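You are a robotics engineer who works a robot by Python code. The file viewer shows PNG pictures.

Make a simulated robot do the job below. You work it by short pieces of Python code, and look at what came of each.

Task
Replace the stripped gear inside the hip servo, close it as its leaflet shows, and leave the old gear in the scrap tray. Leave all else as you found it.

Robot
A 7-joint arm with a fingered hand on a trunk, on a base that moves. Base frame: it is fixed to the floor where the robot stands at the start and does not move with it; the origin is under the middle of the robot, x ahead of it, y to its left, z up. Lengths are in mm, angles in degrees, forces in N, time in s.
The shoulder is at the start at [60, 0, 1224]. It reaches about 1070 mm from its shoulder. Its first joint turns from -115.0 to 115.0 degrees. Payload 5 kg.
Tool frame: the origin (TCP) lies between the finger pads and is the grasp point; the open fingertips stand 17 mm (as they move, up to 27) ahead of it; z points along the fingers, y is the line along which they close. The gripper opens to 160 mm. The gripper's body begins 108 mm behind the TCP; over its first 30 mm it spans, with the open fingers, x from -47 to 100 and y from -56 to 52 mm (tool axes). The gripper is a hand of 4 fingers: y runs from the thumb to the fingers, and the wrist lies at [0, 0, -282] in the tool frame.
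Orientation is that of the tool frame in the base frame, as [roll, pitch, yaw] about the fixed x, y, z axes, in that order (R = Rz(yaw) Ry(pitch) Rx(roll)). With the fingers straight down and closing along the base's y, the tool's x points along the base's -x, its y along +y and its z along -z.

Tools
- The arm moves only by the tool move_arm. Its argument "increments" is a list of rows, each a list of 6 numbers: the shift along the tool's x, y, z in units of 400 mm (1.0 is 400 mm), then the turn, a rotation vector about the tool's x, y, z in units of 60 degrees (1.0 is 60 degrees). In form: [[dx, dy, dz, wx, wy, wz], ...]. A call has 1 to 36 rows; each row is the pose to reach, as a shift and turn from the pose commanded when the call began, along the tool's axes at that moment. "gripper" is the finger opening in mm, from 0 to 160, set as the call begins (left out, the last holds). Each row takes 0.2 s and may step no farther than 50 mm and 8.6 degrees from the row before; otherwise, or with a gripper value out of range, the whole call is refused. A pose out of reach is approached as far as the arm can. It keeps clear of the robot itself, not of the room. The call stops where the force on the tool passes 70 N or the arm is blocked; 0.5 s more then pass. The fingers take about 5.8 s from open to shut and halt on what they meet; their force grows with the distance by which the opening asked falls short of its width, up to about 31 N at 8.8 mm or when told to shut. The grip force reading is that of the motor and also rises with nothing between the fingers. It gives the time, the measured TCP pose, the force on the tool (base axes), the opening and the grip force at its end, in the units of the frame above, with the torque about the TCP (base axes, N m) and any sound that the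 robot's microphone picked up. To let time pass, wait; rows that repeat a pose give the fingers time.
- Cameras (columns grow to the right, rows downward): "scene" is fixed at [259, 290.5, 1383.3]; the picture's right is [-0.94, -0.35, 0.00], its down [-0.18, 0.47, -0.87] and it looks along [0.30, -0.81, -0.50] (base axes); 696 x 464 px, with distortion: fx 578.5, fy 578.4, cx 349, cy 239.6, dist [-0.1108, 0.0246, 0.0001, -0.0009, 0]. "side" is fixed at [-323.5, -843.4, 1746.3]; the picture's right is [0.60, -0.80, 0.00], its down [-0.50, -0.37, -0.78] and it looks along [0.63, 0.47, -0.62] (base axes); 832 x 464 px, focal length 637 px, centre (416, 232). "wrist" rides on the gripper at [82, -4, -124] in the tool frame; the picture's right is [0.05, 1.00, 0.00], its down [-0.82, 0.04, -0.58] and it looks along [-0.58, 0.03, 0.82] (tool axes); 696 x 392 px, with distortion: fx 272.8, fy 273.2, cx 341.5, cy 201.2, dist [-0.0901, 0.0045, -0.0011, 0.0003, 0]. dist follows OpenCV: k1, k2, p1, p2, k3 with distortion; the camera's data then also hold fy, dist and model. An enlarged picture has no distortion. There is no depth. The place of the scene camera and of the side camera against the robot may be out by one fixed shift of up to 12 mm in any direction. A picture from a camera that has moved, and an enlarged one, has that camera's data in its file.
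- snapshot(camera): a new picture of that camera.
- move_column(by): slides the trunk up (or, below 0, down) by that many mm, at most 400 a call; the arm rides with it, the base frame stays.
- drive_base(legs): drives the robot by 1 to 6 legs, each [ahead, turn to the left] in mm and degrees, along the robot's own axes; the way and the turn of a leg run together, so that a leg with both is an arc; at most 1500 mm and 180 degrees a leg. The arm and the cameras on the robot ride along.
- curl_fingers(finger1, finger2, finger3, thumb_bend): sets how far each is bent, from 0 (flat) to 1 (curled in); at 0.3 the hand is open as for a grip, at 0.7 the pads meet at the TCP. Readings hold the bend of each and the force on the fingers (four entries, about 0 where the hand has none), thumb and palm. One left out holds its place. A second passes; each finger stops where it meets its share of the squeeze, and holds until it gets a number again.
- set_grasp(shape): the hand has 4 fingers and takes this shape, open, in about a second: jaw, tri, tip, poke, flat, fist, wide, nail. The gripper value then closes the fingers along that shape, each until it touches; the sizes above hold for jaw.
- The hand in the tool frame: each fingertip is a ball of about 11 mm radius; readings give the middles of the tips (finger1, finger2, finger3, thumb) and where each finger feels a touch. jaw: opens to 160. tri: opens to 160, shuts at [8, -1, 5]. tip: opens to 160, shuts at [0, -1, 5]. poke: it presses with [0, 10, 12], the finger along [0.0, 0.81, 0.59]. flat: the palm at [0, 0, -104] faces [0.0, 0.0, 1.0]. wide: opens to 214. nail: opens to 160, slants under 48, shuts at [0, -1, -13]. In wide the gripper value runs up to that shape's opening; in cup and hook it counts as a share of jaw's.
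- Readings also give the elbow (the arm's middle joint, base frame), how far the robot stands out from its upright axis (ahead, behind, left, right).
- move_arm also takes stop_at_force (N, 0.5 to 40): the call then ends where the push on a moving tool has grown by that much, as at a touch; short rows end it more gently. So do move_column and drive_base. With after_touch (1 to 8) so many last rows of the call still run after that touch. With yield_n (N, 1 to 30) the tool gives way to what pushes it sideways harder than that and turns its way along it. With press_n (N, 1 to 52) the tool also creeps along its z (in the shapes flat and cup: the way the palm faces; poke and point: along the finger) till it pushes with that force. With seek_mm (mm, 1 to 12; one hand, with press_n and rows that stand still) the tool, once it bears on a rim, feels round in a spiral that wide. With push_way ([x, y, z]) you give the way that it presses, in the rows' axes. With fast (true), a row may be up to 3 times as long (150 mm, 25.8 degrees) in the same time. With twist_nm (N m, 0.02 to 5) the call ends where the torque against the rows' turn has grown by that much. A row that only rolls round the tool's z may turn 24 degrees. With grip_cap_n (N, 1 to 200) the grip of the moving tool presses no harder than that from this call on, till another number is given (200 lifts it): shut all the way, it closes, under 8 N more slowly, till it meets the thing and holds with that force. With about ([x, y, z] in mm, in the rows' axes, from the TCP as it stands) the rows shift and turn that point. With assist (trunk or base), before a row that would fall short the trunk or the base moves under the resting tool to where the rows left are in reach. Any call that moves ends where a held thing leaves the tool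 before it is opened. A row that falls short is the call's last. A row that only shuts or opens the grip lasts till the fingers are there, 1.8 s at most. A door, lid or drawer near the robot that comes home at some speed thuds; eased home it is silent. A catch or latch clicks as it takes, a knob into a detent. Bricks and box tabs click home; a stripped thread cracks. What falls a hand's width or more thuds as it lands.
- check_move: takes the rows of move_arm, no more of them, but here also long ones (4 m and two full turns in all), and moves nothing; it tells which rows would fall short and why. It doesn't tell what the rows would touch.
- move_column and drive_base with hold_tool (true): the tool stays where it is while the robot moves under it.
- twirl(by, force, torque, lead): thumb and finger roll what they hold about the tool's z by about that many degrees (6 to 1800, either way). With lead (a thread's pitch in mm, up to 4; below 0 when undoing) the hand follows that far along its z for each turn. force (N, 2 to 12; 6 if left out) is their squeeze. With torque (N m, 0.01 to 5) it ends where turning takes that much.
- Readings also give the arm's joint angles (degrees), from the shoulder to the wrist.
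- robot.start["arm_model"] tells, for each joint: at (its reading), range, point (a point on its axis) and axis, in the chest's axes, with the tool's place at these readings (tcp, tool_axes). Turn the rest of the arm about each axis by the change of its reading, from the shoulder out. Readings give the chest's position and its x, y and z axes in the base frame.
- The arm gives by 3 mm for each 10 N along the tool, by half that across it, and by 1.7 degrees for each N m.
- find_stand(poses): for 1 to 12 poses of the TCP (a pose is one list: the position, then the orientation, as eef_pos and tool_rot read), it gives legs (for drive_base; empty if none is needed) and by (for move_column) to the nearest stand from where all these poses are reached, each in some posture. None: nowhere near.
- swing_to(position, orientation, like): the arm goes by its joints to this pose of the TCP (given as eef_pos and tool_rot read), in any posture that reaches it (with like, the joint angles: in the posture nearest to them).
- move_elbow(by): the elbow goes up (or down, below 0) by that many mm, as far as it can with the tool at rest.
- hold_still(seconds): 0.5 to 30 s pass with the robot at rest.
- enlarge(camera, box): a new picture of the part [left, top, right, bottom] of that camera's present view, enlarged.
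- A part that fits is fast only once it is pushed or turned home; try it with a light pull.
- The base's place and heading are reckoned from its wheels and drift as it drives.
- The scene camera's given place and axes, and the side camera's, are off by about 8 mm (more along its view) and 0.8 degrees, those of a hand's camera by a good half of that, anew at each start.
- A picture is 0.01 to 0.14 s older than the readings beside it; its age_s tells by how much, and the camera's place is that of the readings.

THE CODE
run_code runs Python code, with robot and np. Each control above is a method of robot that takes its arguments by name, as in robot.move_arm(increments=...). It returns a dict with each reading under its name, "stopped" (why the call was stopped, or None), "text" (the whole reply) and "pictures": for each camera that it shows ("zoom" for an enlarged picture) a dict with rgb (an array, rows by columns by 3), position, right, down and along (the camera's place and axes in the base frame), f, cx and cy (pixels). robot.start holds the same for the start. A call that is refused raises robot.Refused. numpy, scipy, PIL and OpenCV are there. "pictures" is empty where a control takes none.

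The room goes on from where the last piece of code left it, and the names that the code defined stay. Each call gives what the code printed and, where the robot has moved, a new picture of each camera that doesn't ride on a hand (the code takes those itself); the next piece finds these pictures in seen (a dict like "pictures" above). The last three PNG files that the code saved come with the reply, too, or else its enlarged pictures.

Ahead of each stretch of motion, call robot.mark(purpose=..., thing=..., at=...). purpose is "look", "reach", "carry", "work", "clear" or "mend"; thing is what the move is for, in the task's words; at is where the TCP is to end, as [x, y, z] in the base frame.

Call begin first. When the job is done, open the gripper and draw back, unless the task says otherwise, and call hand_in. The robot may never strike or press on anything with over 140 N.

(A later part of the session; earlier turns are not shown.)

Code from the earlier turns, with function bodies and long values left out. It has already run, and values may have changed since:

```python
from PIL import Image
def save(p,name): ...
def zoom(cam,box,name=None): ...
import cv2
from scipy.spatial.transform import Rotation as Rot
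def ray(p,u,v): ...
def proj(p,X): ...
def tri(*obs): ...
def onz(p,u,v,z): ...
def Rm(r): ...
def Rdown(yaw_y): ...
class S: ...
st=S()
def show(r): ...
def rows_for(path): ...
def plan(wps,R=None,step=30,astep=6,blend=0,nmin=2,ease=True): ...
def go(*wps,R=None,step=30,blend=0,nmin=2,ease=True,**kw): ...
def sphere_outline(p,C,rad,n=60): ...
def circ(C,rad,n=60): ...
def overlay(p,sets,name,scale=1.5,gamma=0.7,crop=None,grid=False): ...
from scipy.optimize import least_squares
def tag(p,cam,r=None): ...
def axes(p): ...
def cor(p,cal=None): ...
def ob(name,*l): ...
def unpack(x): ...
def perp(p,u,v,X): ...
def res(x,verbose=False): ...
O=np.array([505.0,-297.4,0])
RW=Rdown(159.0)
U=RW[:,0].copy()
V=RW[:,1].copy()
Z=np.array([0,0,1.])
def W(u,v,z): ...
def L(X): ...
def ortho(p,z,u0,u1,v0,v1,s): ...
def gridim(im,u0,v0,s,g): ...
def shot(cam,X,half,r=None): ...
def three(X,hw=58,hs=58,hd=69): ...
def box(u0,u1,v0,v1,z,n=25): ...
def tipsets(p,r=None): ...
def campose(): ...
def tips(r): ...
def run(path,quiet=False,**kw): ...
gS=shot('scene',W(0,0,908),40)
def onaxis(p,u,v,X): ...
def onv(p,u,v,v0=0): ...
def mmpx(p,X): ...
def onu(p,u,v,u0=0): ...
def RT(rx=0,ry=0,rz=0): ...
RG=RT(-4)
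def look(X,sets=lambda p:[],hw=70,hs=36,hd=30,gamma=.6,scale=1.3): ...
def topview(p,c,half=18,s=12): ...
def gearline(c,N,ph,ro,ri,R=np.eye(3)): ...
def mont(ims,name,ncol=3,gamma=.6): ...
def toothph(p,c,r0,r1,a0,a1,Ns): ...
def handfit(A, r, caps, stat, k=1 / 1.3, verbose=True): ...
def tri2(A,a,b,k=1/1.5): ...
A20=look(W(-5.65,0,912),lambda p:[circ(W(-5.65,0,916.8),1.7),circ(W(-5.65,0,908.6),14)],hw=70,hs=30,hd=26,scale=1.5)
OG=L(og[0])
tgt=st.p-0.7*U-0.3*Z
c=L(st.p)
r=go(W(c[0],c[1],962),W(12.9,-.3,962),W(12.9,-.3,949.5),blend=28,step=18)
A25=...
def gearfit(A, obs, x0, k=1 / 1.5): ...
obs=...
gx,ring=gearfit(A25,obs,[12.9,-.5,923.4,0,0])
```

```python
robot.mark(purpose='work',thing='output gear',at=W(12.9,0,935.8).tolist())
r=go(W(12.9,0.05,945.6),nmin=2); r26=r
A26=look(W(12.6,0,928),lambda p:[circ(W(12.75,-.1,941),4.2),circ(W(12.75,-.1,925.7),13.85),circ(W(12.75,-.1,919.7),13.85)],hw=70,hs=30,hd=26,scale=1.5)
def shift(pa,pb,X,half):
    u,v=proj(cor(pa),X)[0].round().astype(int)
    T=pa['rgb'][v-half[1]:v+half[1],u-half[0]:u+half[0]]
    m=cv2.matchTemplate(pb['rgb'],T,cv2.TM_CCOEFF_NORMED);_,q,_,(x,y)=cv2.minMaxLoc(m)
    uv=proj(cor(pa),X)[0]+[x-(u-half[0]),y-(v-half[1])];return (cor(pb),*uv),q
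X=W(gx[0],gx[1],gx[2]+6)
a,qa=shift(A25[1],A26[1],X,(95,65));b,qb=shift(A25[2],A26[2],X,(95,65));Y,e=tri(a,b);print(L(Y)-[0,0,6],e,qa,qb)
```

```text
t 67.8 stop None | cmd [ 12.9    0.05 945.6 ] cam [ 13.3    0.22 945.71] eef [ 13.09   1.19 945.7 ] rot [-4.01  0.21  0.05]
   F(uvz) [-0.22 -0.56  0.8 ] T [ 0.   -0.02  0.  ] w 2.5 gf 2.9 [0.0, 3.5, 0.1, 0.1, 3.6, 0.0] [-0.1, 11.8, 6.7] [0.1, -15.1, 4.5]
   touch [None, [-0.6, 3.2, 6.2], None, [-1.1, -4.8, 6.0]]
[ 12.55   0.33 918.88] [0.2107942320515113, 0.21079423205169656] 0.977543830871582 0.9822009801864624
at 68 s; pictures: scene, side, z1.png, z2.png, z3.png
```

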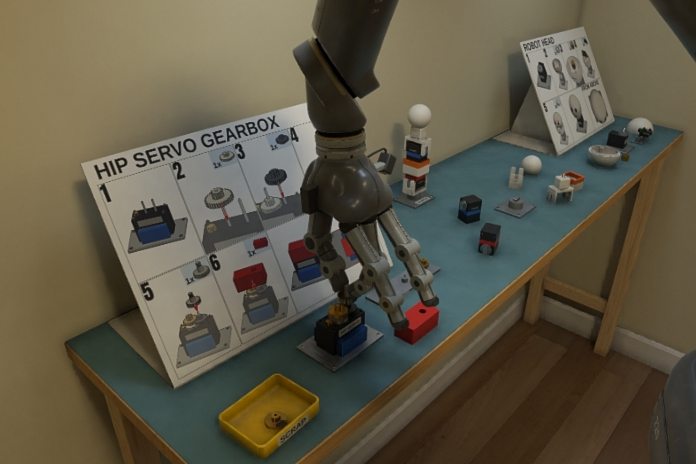

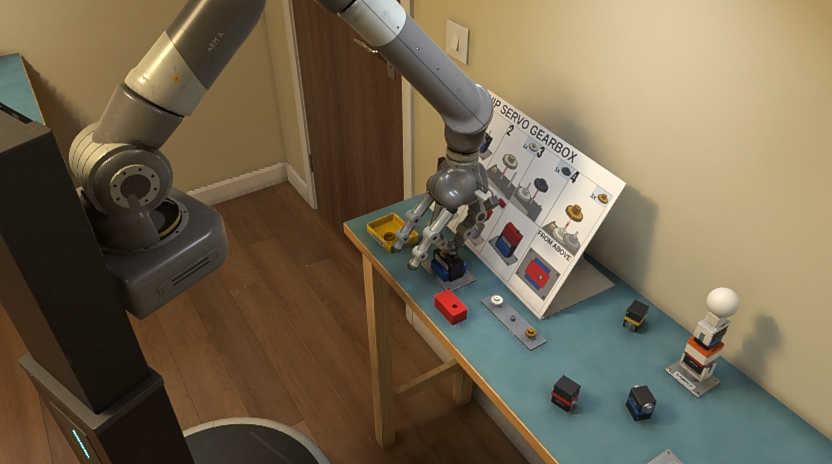

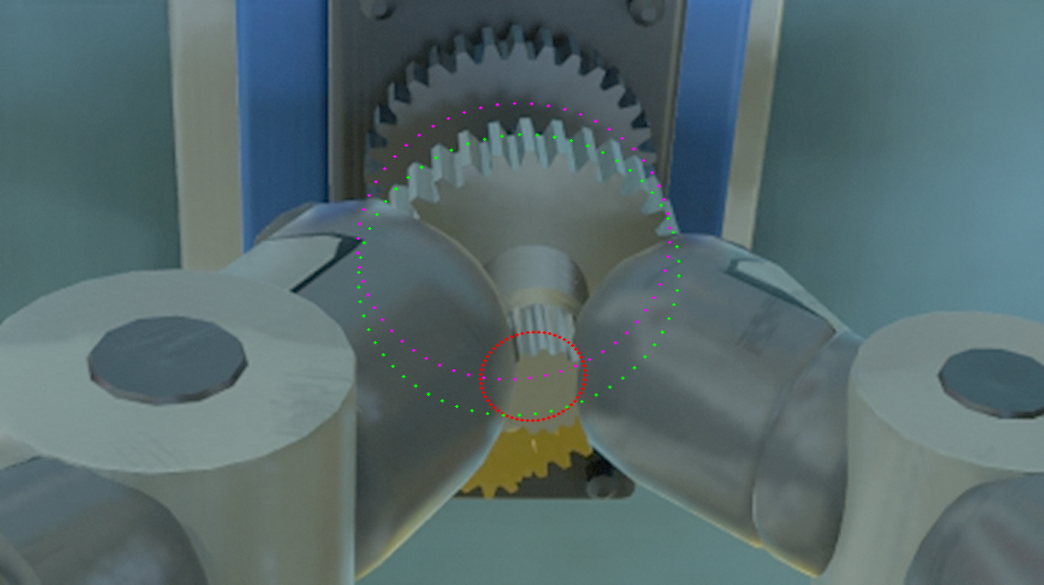

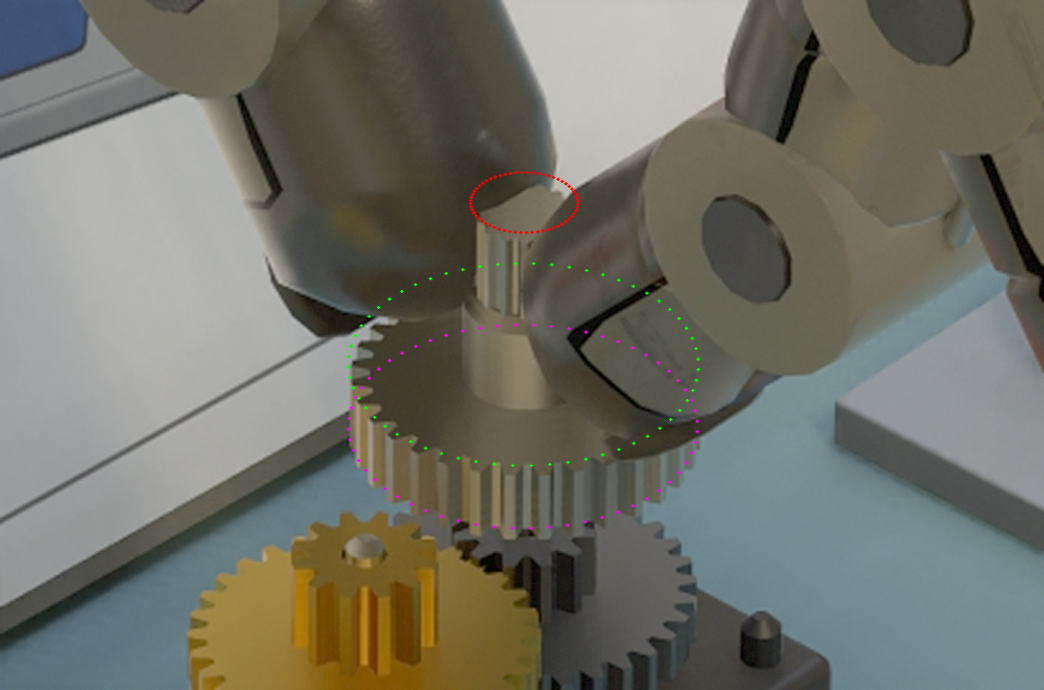

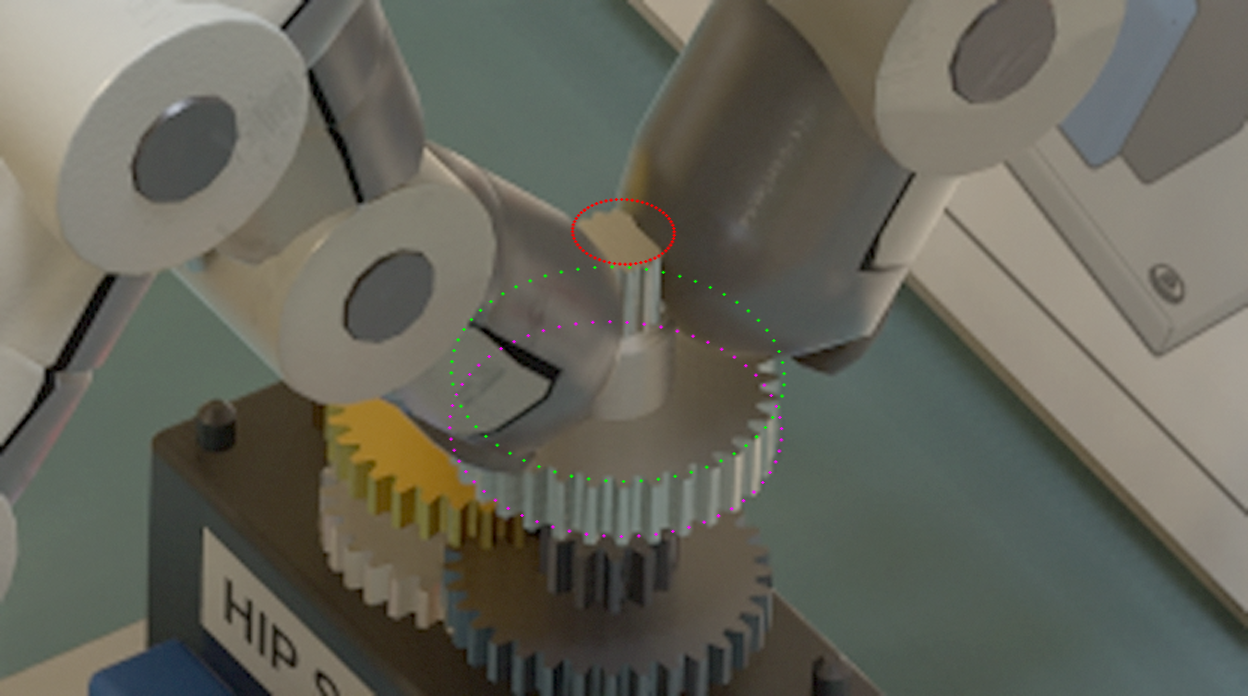

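```python
r=run([(W(13.0,-.2,z),RG) for z in [944.8,943.8,942.8,941.7,940.5,939.3,938.2,937.2,936.4,935.7]],stop_at_force=2.0); r27=r
A27=look(W(12.6,0,920),lambda p:[circ(W(12.8,0,931.3),4.2),circ(W(12.8,0,916),13.85),circ(W(12.8,0,910),13.85)],hw=70,hs=30,hd=26,scale=1.5)
```

```text
t 70.6 stop stopped in row 10: the force on the tool changed by as much as was asked; the commanded pose now lies on the row's line, as far along as the tool got | cmd [ 13.   -0.2 935.7] cam [ 14.03  -0.79 934.89] eef [ 13.07   1.41 935.8 ] rot [-3.95  0.27  0.2 ]
   F(uvz) [0.26 0.12 0.9 ] T [ 0.01 -0.01 -0.01] w 3.4 gf 4.1 [0.0, 5.1, 0.0, 0.0, 4.0, 0.0] [-0.1, 11.8, 6.7] [0.1, -15.1, 4.5]
   touch [None, [-1.2, 4.3, 7.5], None, [-1.1, -5.2, 6.3]]
   stopped in row 10 the force on the tool changed by as much as was asked; the commanded pose now lies on the row's line, as far along as the tool got
at 71 s; pictures: scene, side, z1.png, z2.png, z3.png
```

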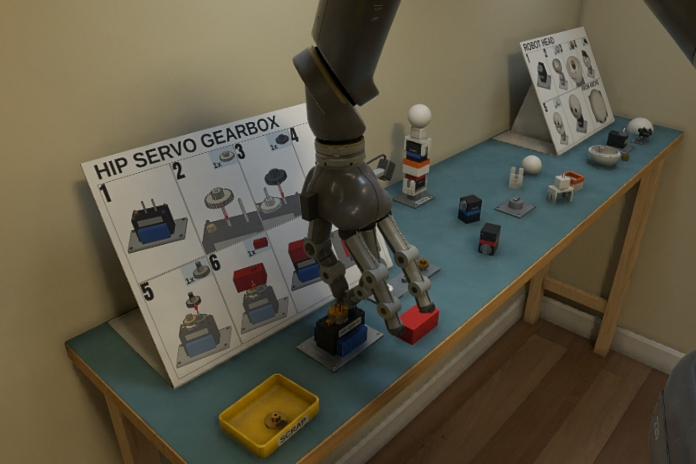

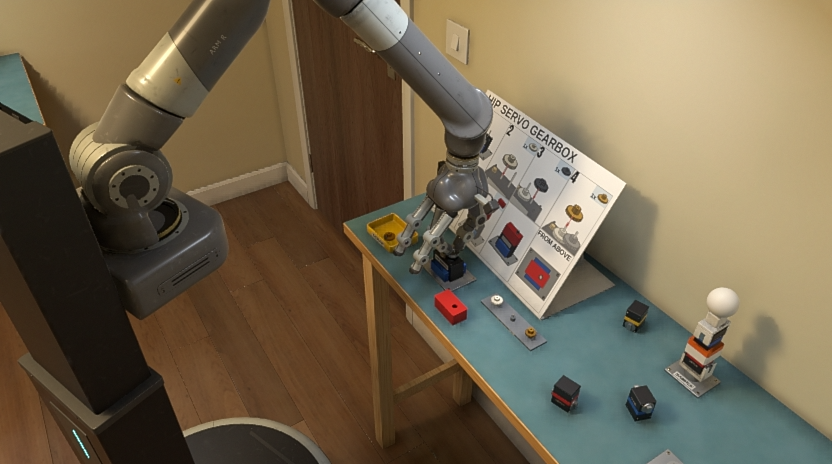

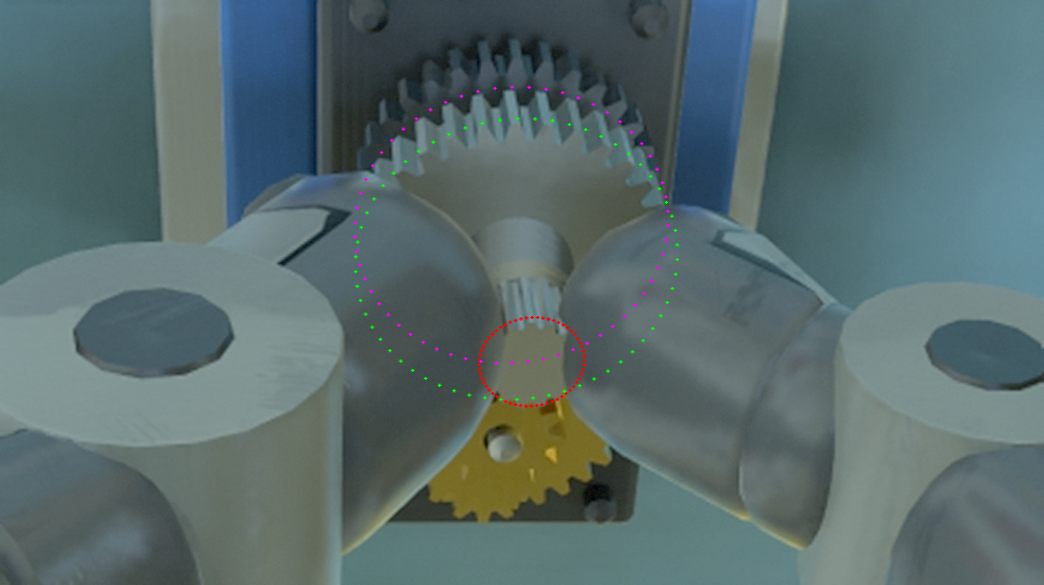

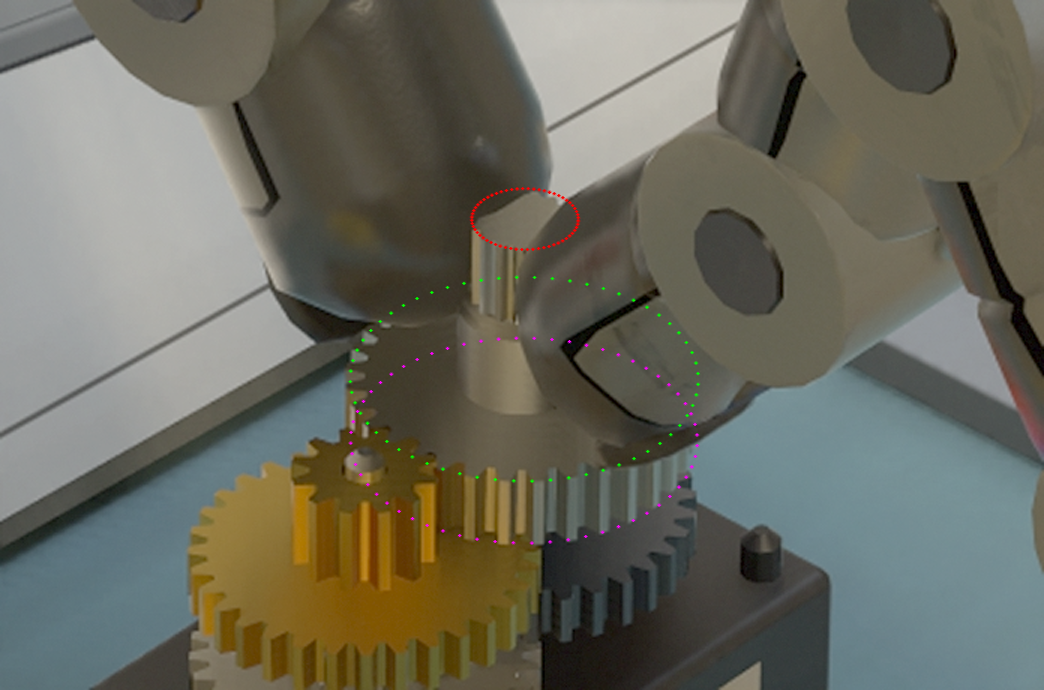

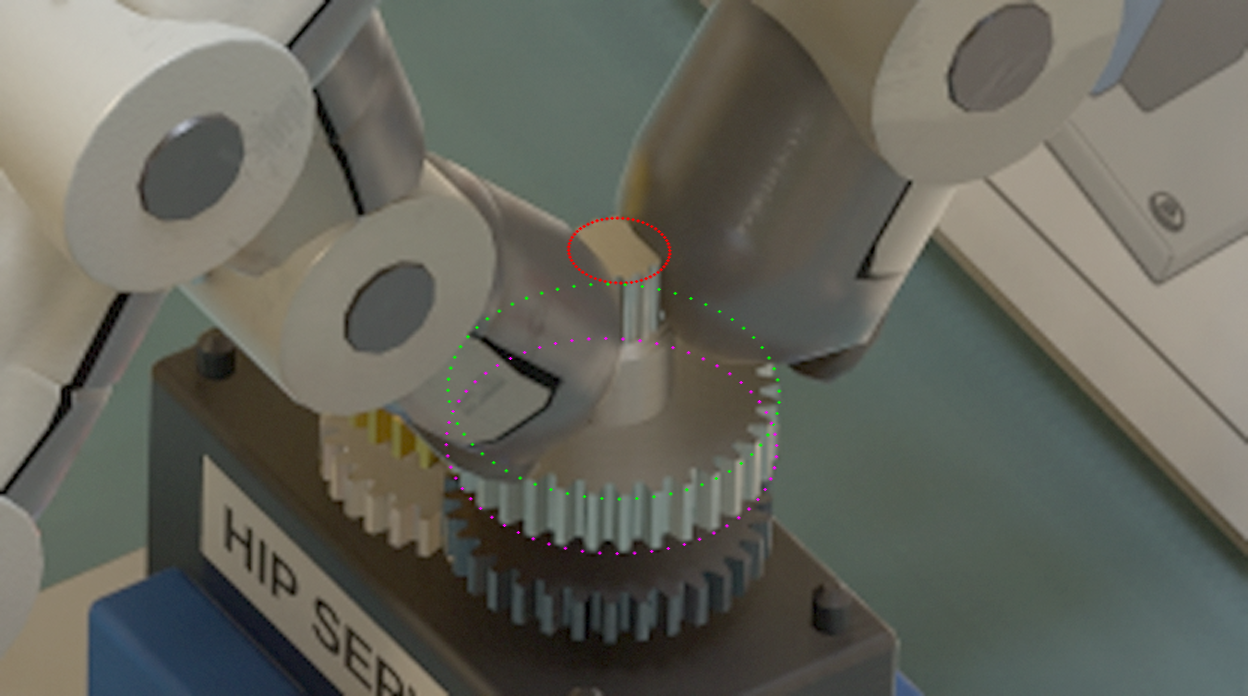

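```python
st.p=W(13.0,-.2,936.0)
cD=shot('side',W(95,60,865),36);cS=shot('scene',W(95,60,865),44)
for p,n in ((cS,'z2.png'),(cD,'z3.png')): overlay(cor(p),[box(63,127,43,77,848),box(63,127,43,77,875.3),circ(W(107.7,60,875.3),5.4)],n,scale=1.5)
```

```text
at 71 s; pictures: z2.png, z3.png
```

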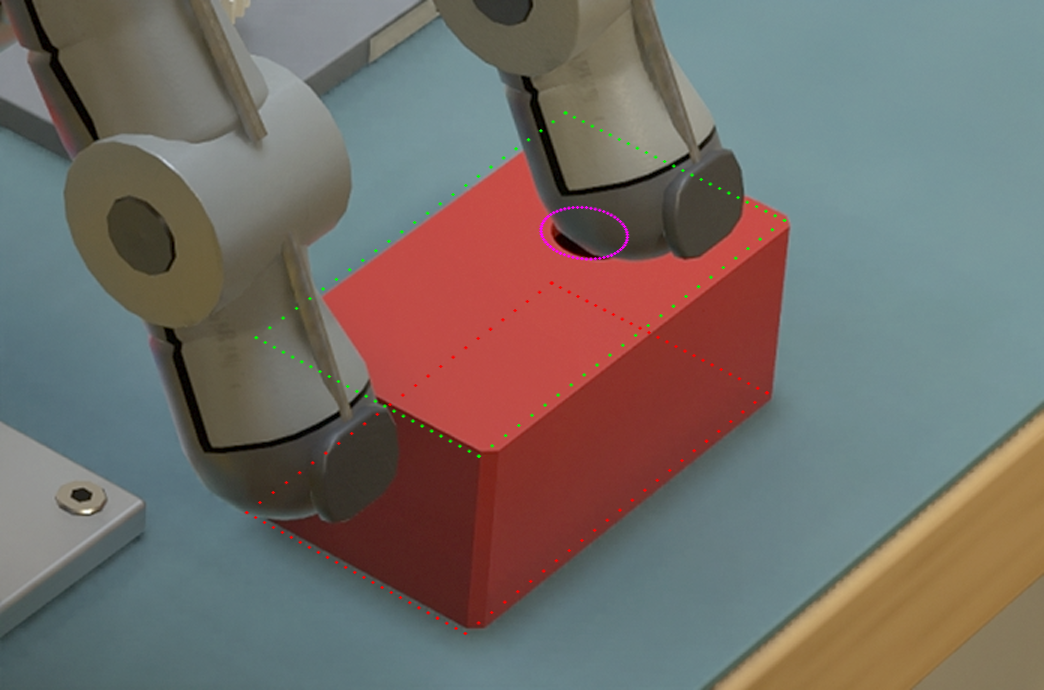

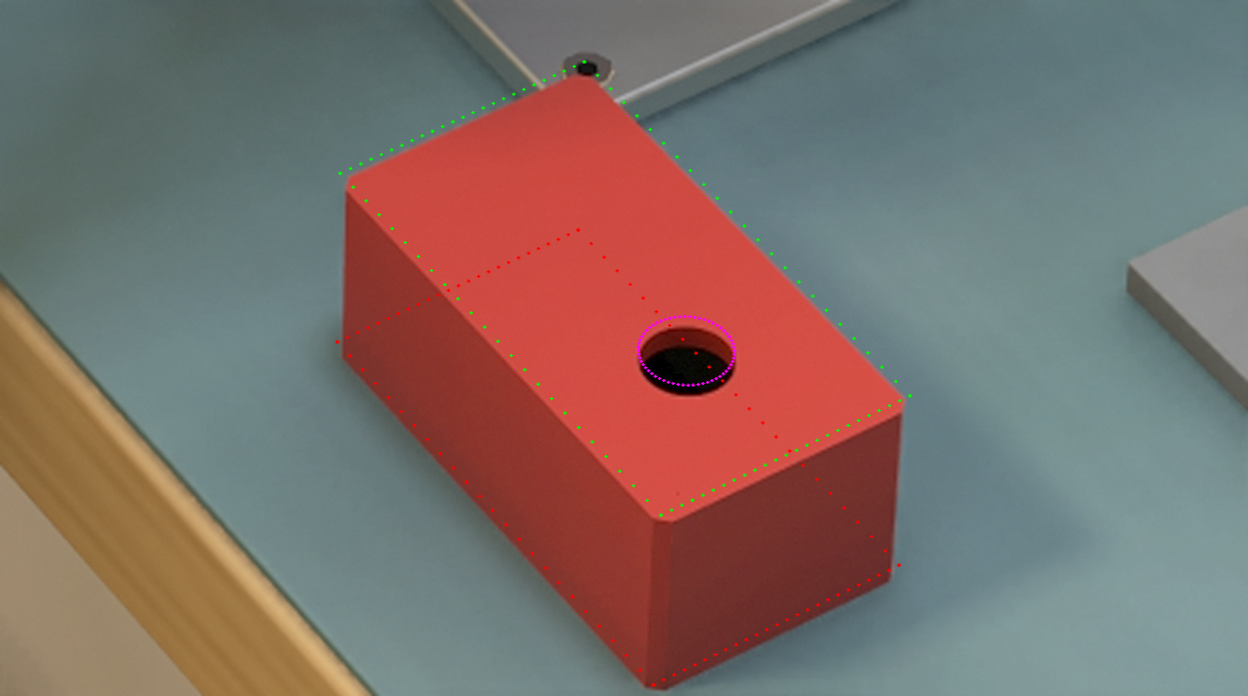

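```python
robot.mark(purpose='clear',thing='output gear',at=W(13,-.2,960).tolist())
r=run([(st.p.copy(),RG)]+plan([W(13,-.2,960)],step=14),gripper=18)
robot.mark(purpose='reach',thing='hip servo cover',at=W(96,61.5,872).tolist())
r=go(W(96,61.5,964),W(96,61.5,872),R=RW,blend=45,step=26,gripper=46); r28=r
gS3=shot('scene',W(0,0,908),40)
A28=look(W(96,61,868),lambda p:[circ(W(108.9,61,875.3),5.4)],hw=140,hs=60,hd=50)
Image.fromarray(np.hstack([overlay(gS,[],None,scale=1.5,crop=(120,40,560,440)),overlay(gS3,[],None,scale=1.5,crop=(120,40,560,440))])).save('z3.png')
```

```text
t 72.8 stop None | cmd [ 13.   -0.2 960. ] cam [ 11.84  -1.12 961.61] eef [ 13.13  -0.11 960.4 ] rot [-4.01  0.2   0.11]
   F(uvz) [ 0.17 -0.39 -0.6 ] T [ 0.02 -0.04 -0.01] w 17.1 gf 0.1 [0.1, 0.0, 0.0, 0.1, 0.0, 0.0] [-0.3, 19.5, 7.7] [0.5, -21.7, 4.2]
t 75.3 stop None | cmd [ 96.   61.5 872. ] cam [ 96.22  62.3  872.56] eef [ 96.67  64.33 872.4 ] rot [-0.31 -0.01 -0.12]
   F(uvz) [0.7 0.7 0. ] T [ 0.03  0.01 -0.02] w 43.8 gf 0.0 [0.0, 0.0, 0.0, 0.0, 0.1, 0.1] [0.1, 33.1, 7.0] [0.4, -34.7, 3.8]
at 75 s; pictures: scene, side, z1.png, z2.png, z3.png
```

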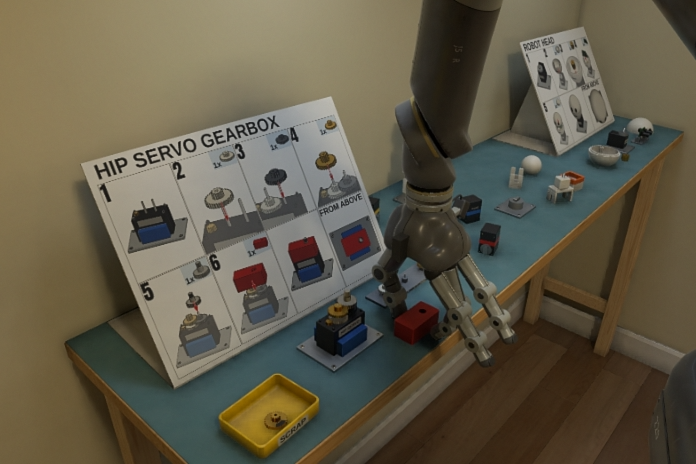

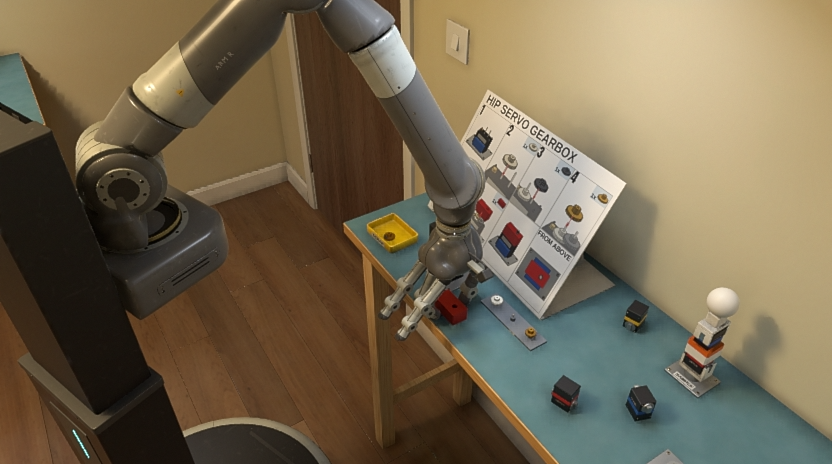

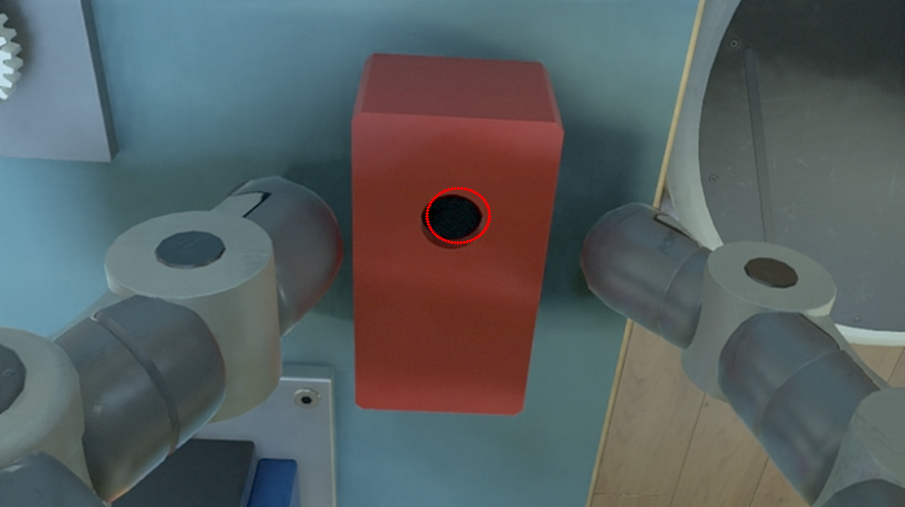

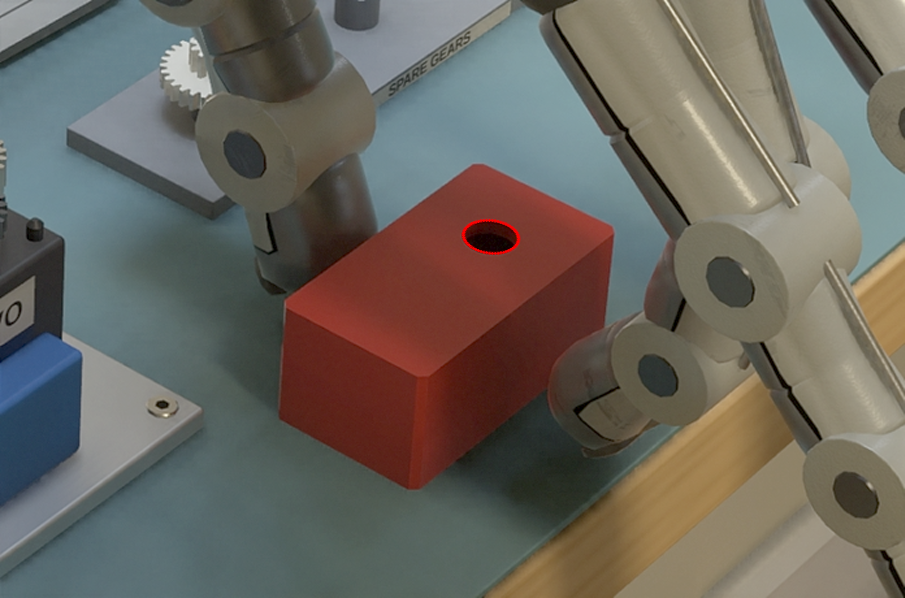

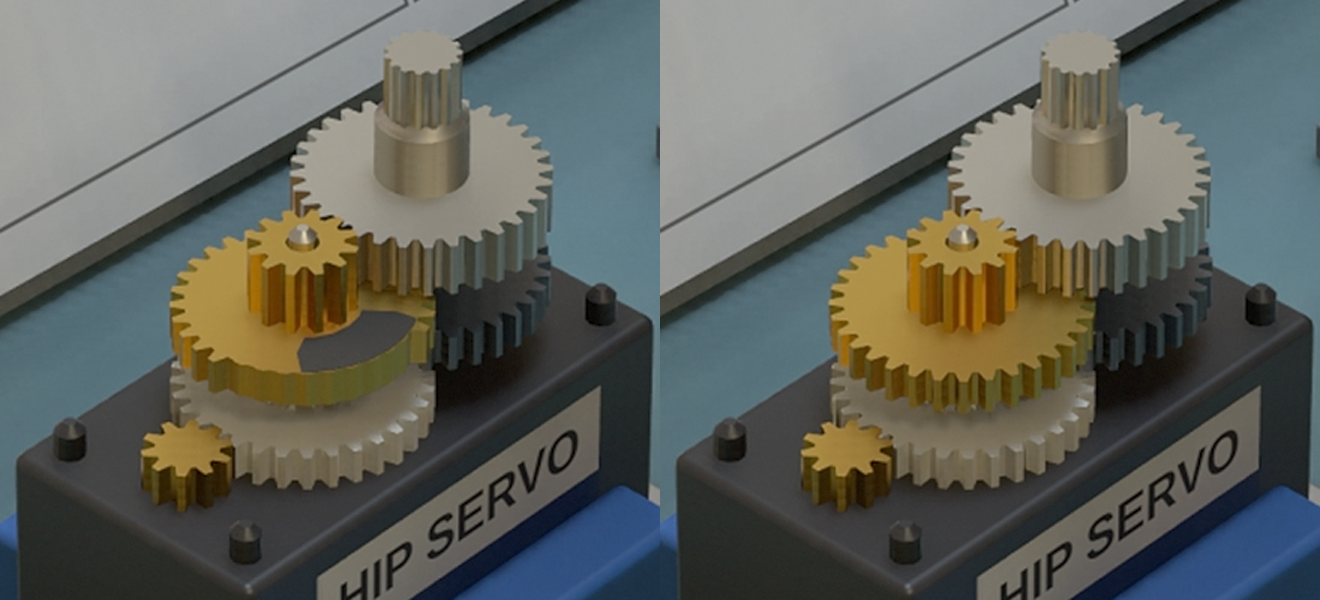

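```python
tgt=st.p-1.4*V
r=run([(tgt,RW)]*3,gripper=0,grip_cap_n=20); r29=r
A29=look(W(96,61,868),lambda p:[circ(W(108.9,61,875.3),5.4),box(64.2,128.2,44,78,875.3)],hw=140,hs=60,hd=50)
```

```text
t 76.3 stop None | cmd [ 96.   60.1 872. ] cam [ 95.97  60.46 872.85] eef [ 97.26  61.96 872.5 ] rot [-0.26 -0.08 -0.08]
   F(uvz) [-0.59 -0.42  0.3 ] T [0.   0.03 0.02] w 28.5 gf 19.8 [0.0, 10.6, 0.1, 0.0, 10.6, 0.0] [-0.5, 24.5, 5.3] [-0.3, -26.8, 4.1]
   mean force [-0.12, 0.38, 0.09]
   touch [None, [0.1, 17.5, 5.7], None, [-0.2, -17.2, 4.0]]
at 76 s; pictures: scene, side, z1.png, z2.png, z3.png
```

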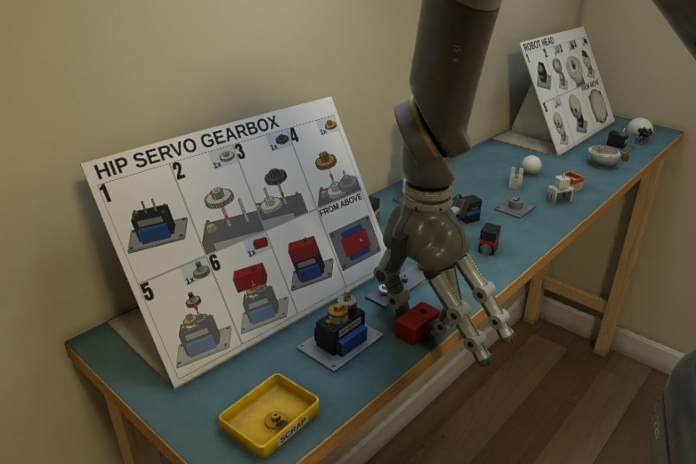

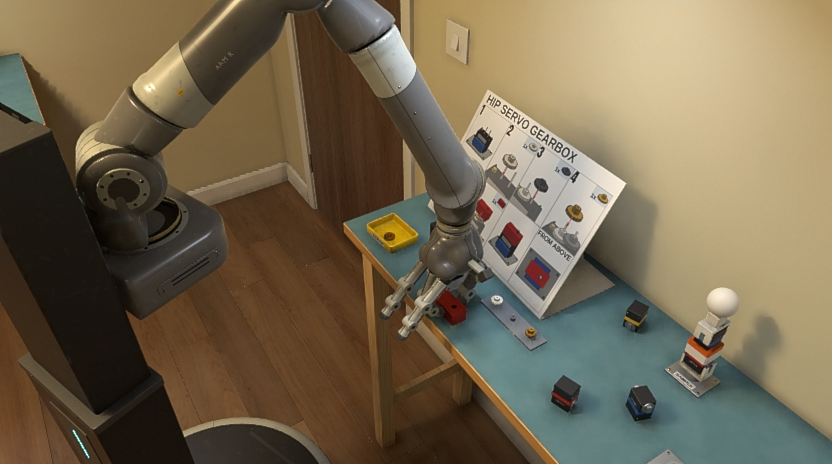

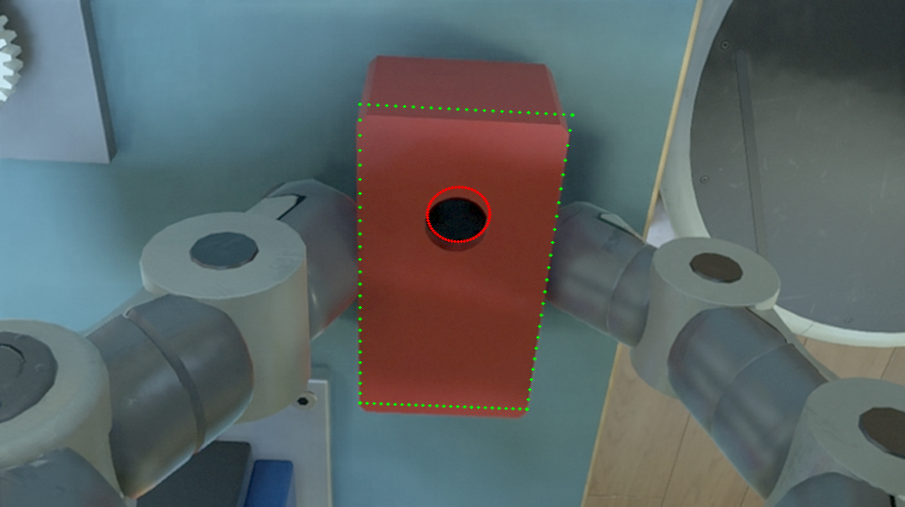

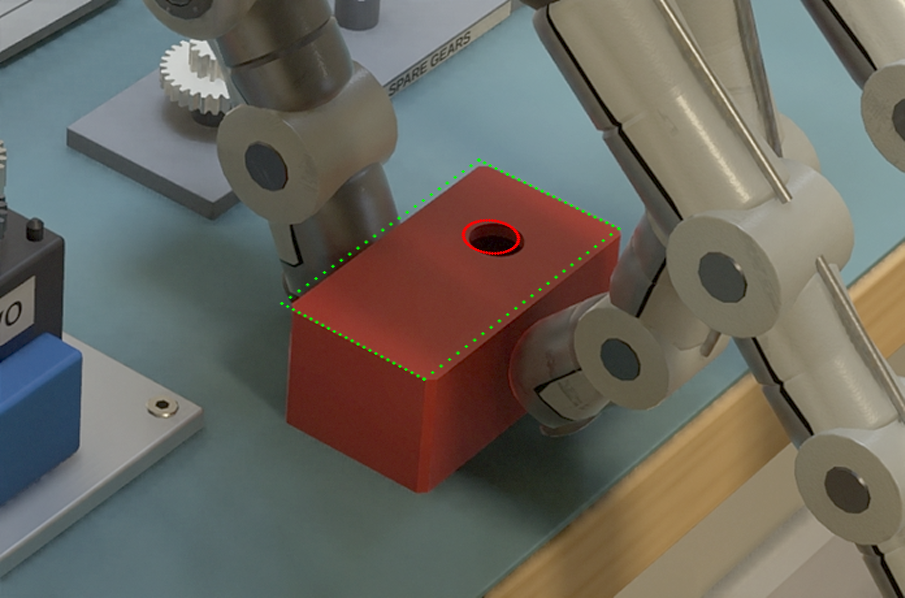

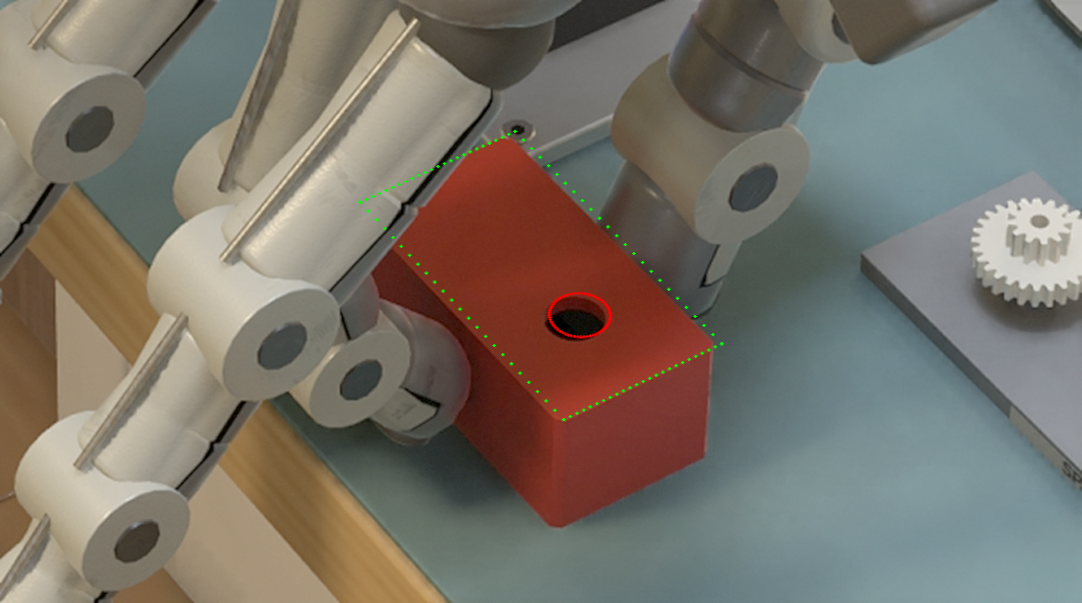

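```python
robot.mark(purpose='carry',thing='hip servo cover',at=W(0,-.6,958).tolist())
r=go(W(96,60.1,972),W(0,-.6,972),W(0,-.6,958),blend=38,step=24); r30=r
A30=look(W(0,0,935),lambda p:[circ(W(12.7,0,961.3),5.4),box(-32,32,-17,17,961.3),box(-32,32,-17,17,934),box(-32,32,-17,17,895.7)],hw=170,hs=58,hd=48,scale=1.5)
```

```text
t 79.1 stop None | cmd [  0.   -0.6 958. ] cam [  0.12  -0.87 957.74] eef [  1.36  -0.63 957.3 ] rot [-0.16 -0.14 -0.2 ]
   F(uvz) [0.57 0.1  0.  ] T [0.01 0.03 0.04] w 28.9 gf 20.0 [0.0, 19.3, 0.1, 0.0, 19.3, 0.0] [-0.5, 24.5, 5.3] [-0.3, -26.8, 4.1]
   touch [None, [-0.7, 17.0, 5.2], None, [-0.6, -17.0, 3.9]]
at 79 s; pictures: scene, side, z1.png, z2.png, z3.png
```

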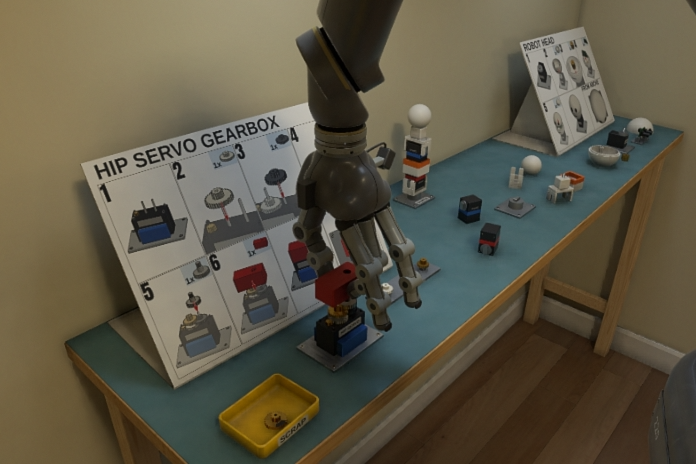

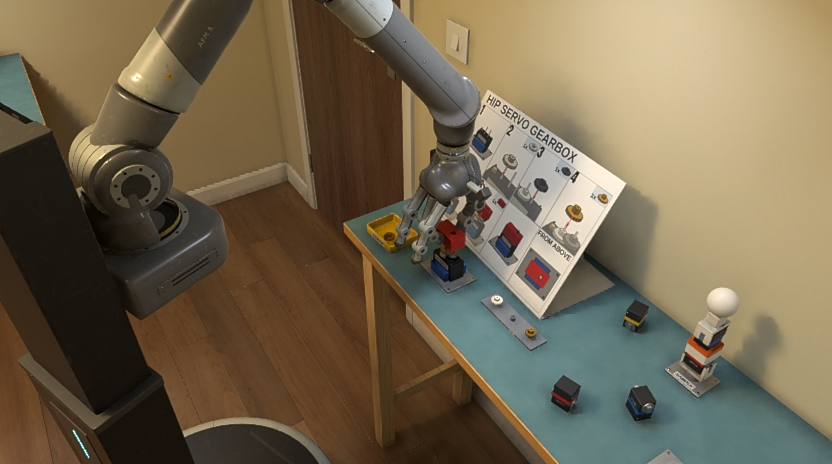

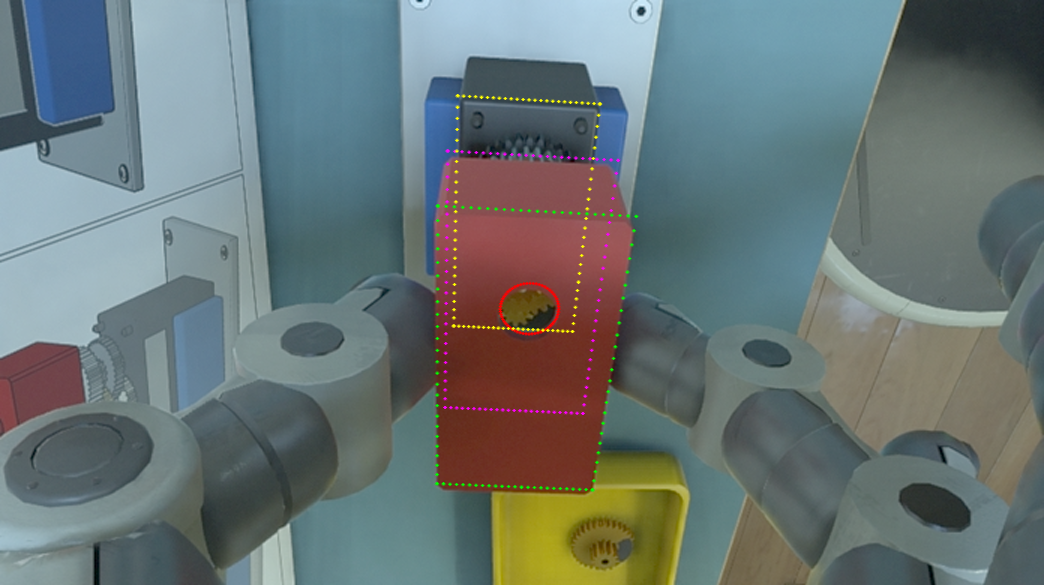

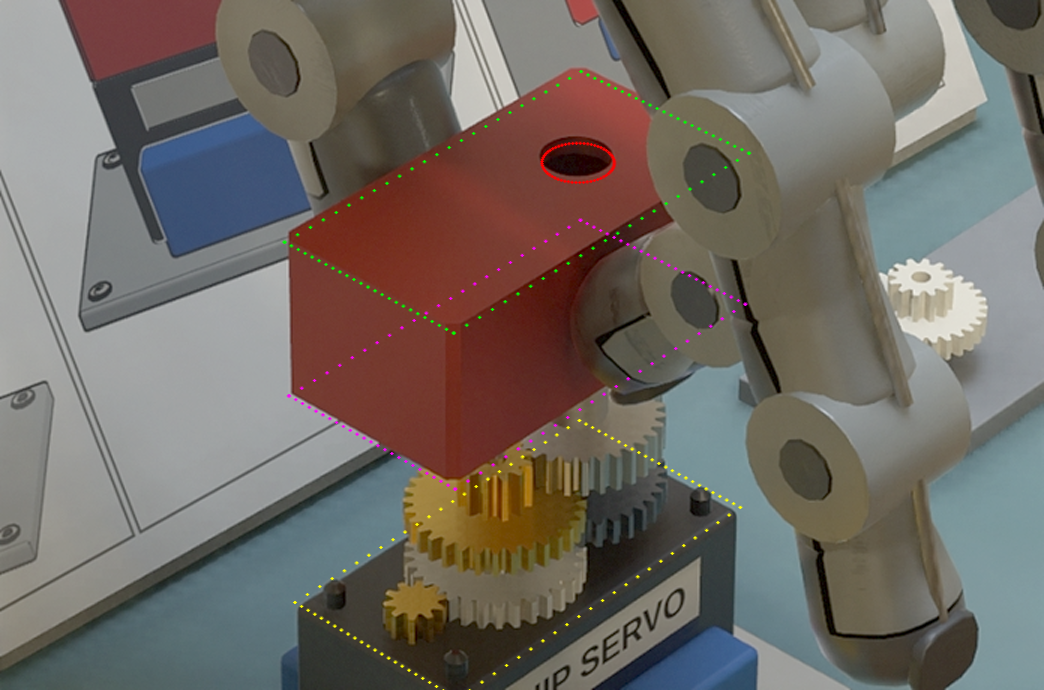

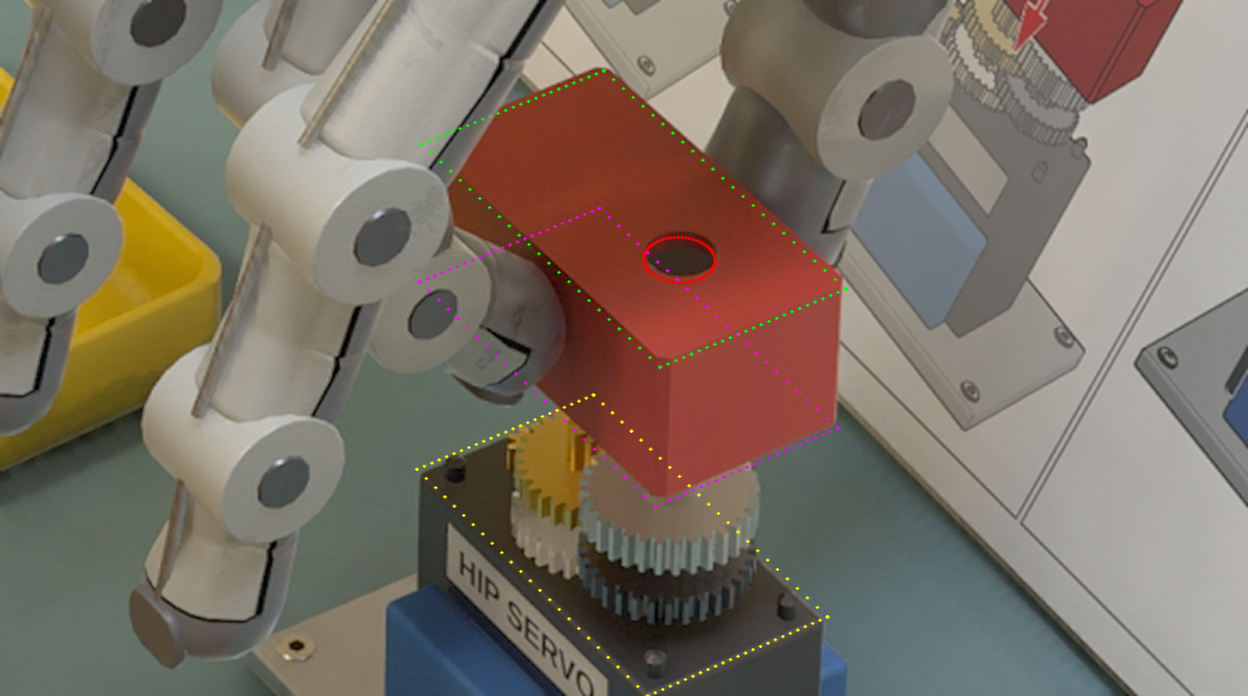

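```python
print(tri2(A30,(576,156),(680.5,254)))
robot.mark(purpose='work',thing='hip servo cover',at=W(0,-.4,918.5).tolist())
r=run([(W(0,-.5,z),RW) for z in [955,950.5,946,942,938.5,935.5,932.8,930.5,928.5,926.7,925.2,924.2]],stop_at_force=3); r31=r
A31=look(W(0,0,912),lambda p:[circ(W(12.7,0,928.3),5.4),box(-32,32,-17,17,928.3),box(-32,32,-17,17,901)],hw=150,hs=52,hd=42,scale=1.5)
```

```text
(array([ 12.67,  -0.3 , 962.27]), 0.03)
t 82.0 stop None | cmd [ -0.   -0.5 924.2] cam [ -0.74  -0.76 924.79] eef [  0.13   0.06 924.6 ] rot [-0.12 -0.1  -0.09]
   F(uvz) [0.01 0.32 0.1 ] T [ 0.04  0.01 -0.05] w 28.9 gf 20.2 [0.1, 19.3, 0.0, 0.0, 19.3, 0.0] [-0.5, 24.5, 5.3] [-0.3, -26.8, 4.1]
   touch [None, [-0.2, 16.6, 5.6], None, [-0.3, -17.1, 3.2]]
at 82 s; pictures: scene, side, z1.png, z2.png, z3.png
```

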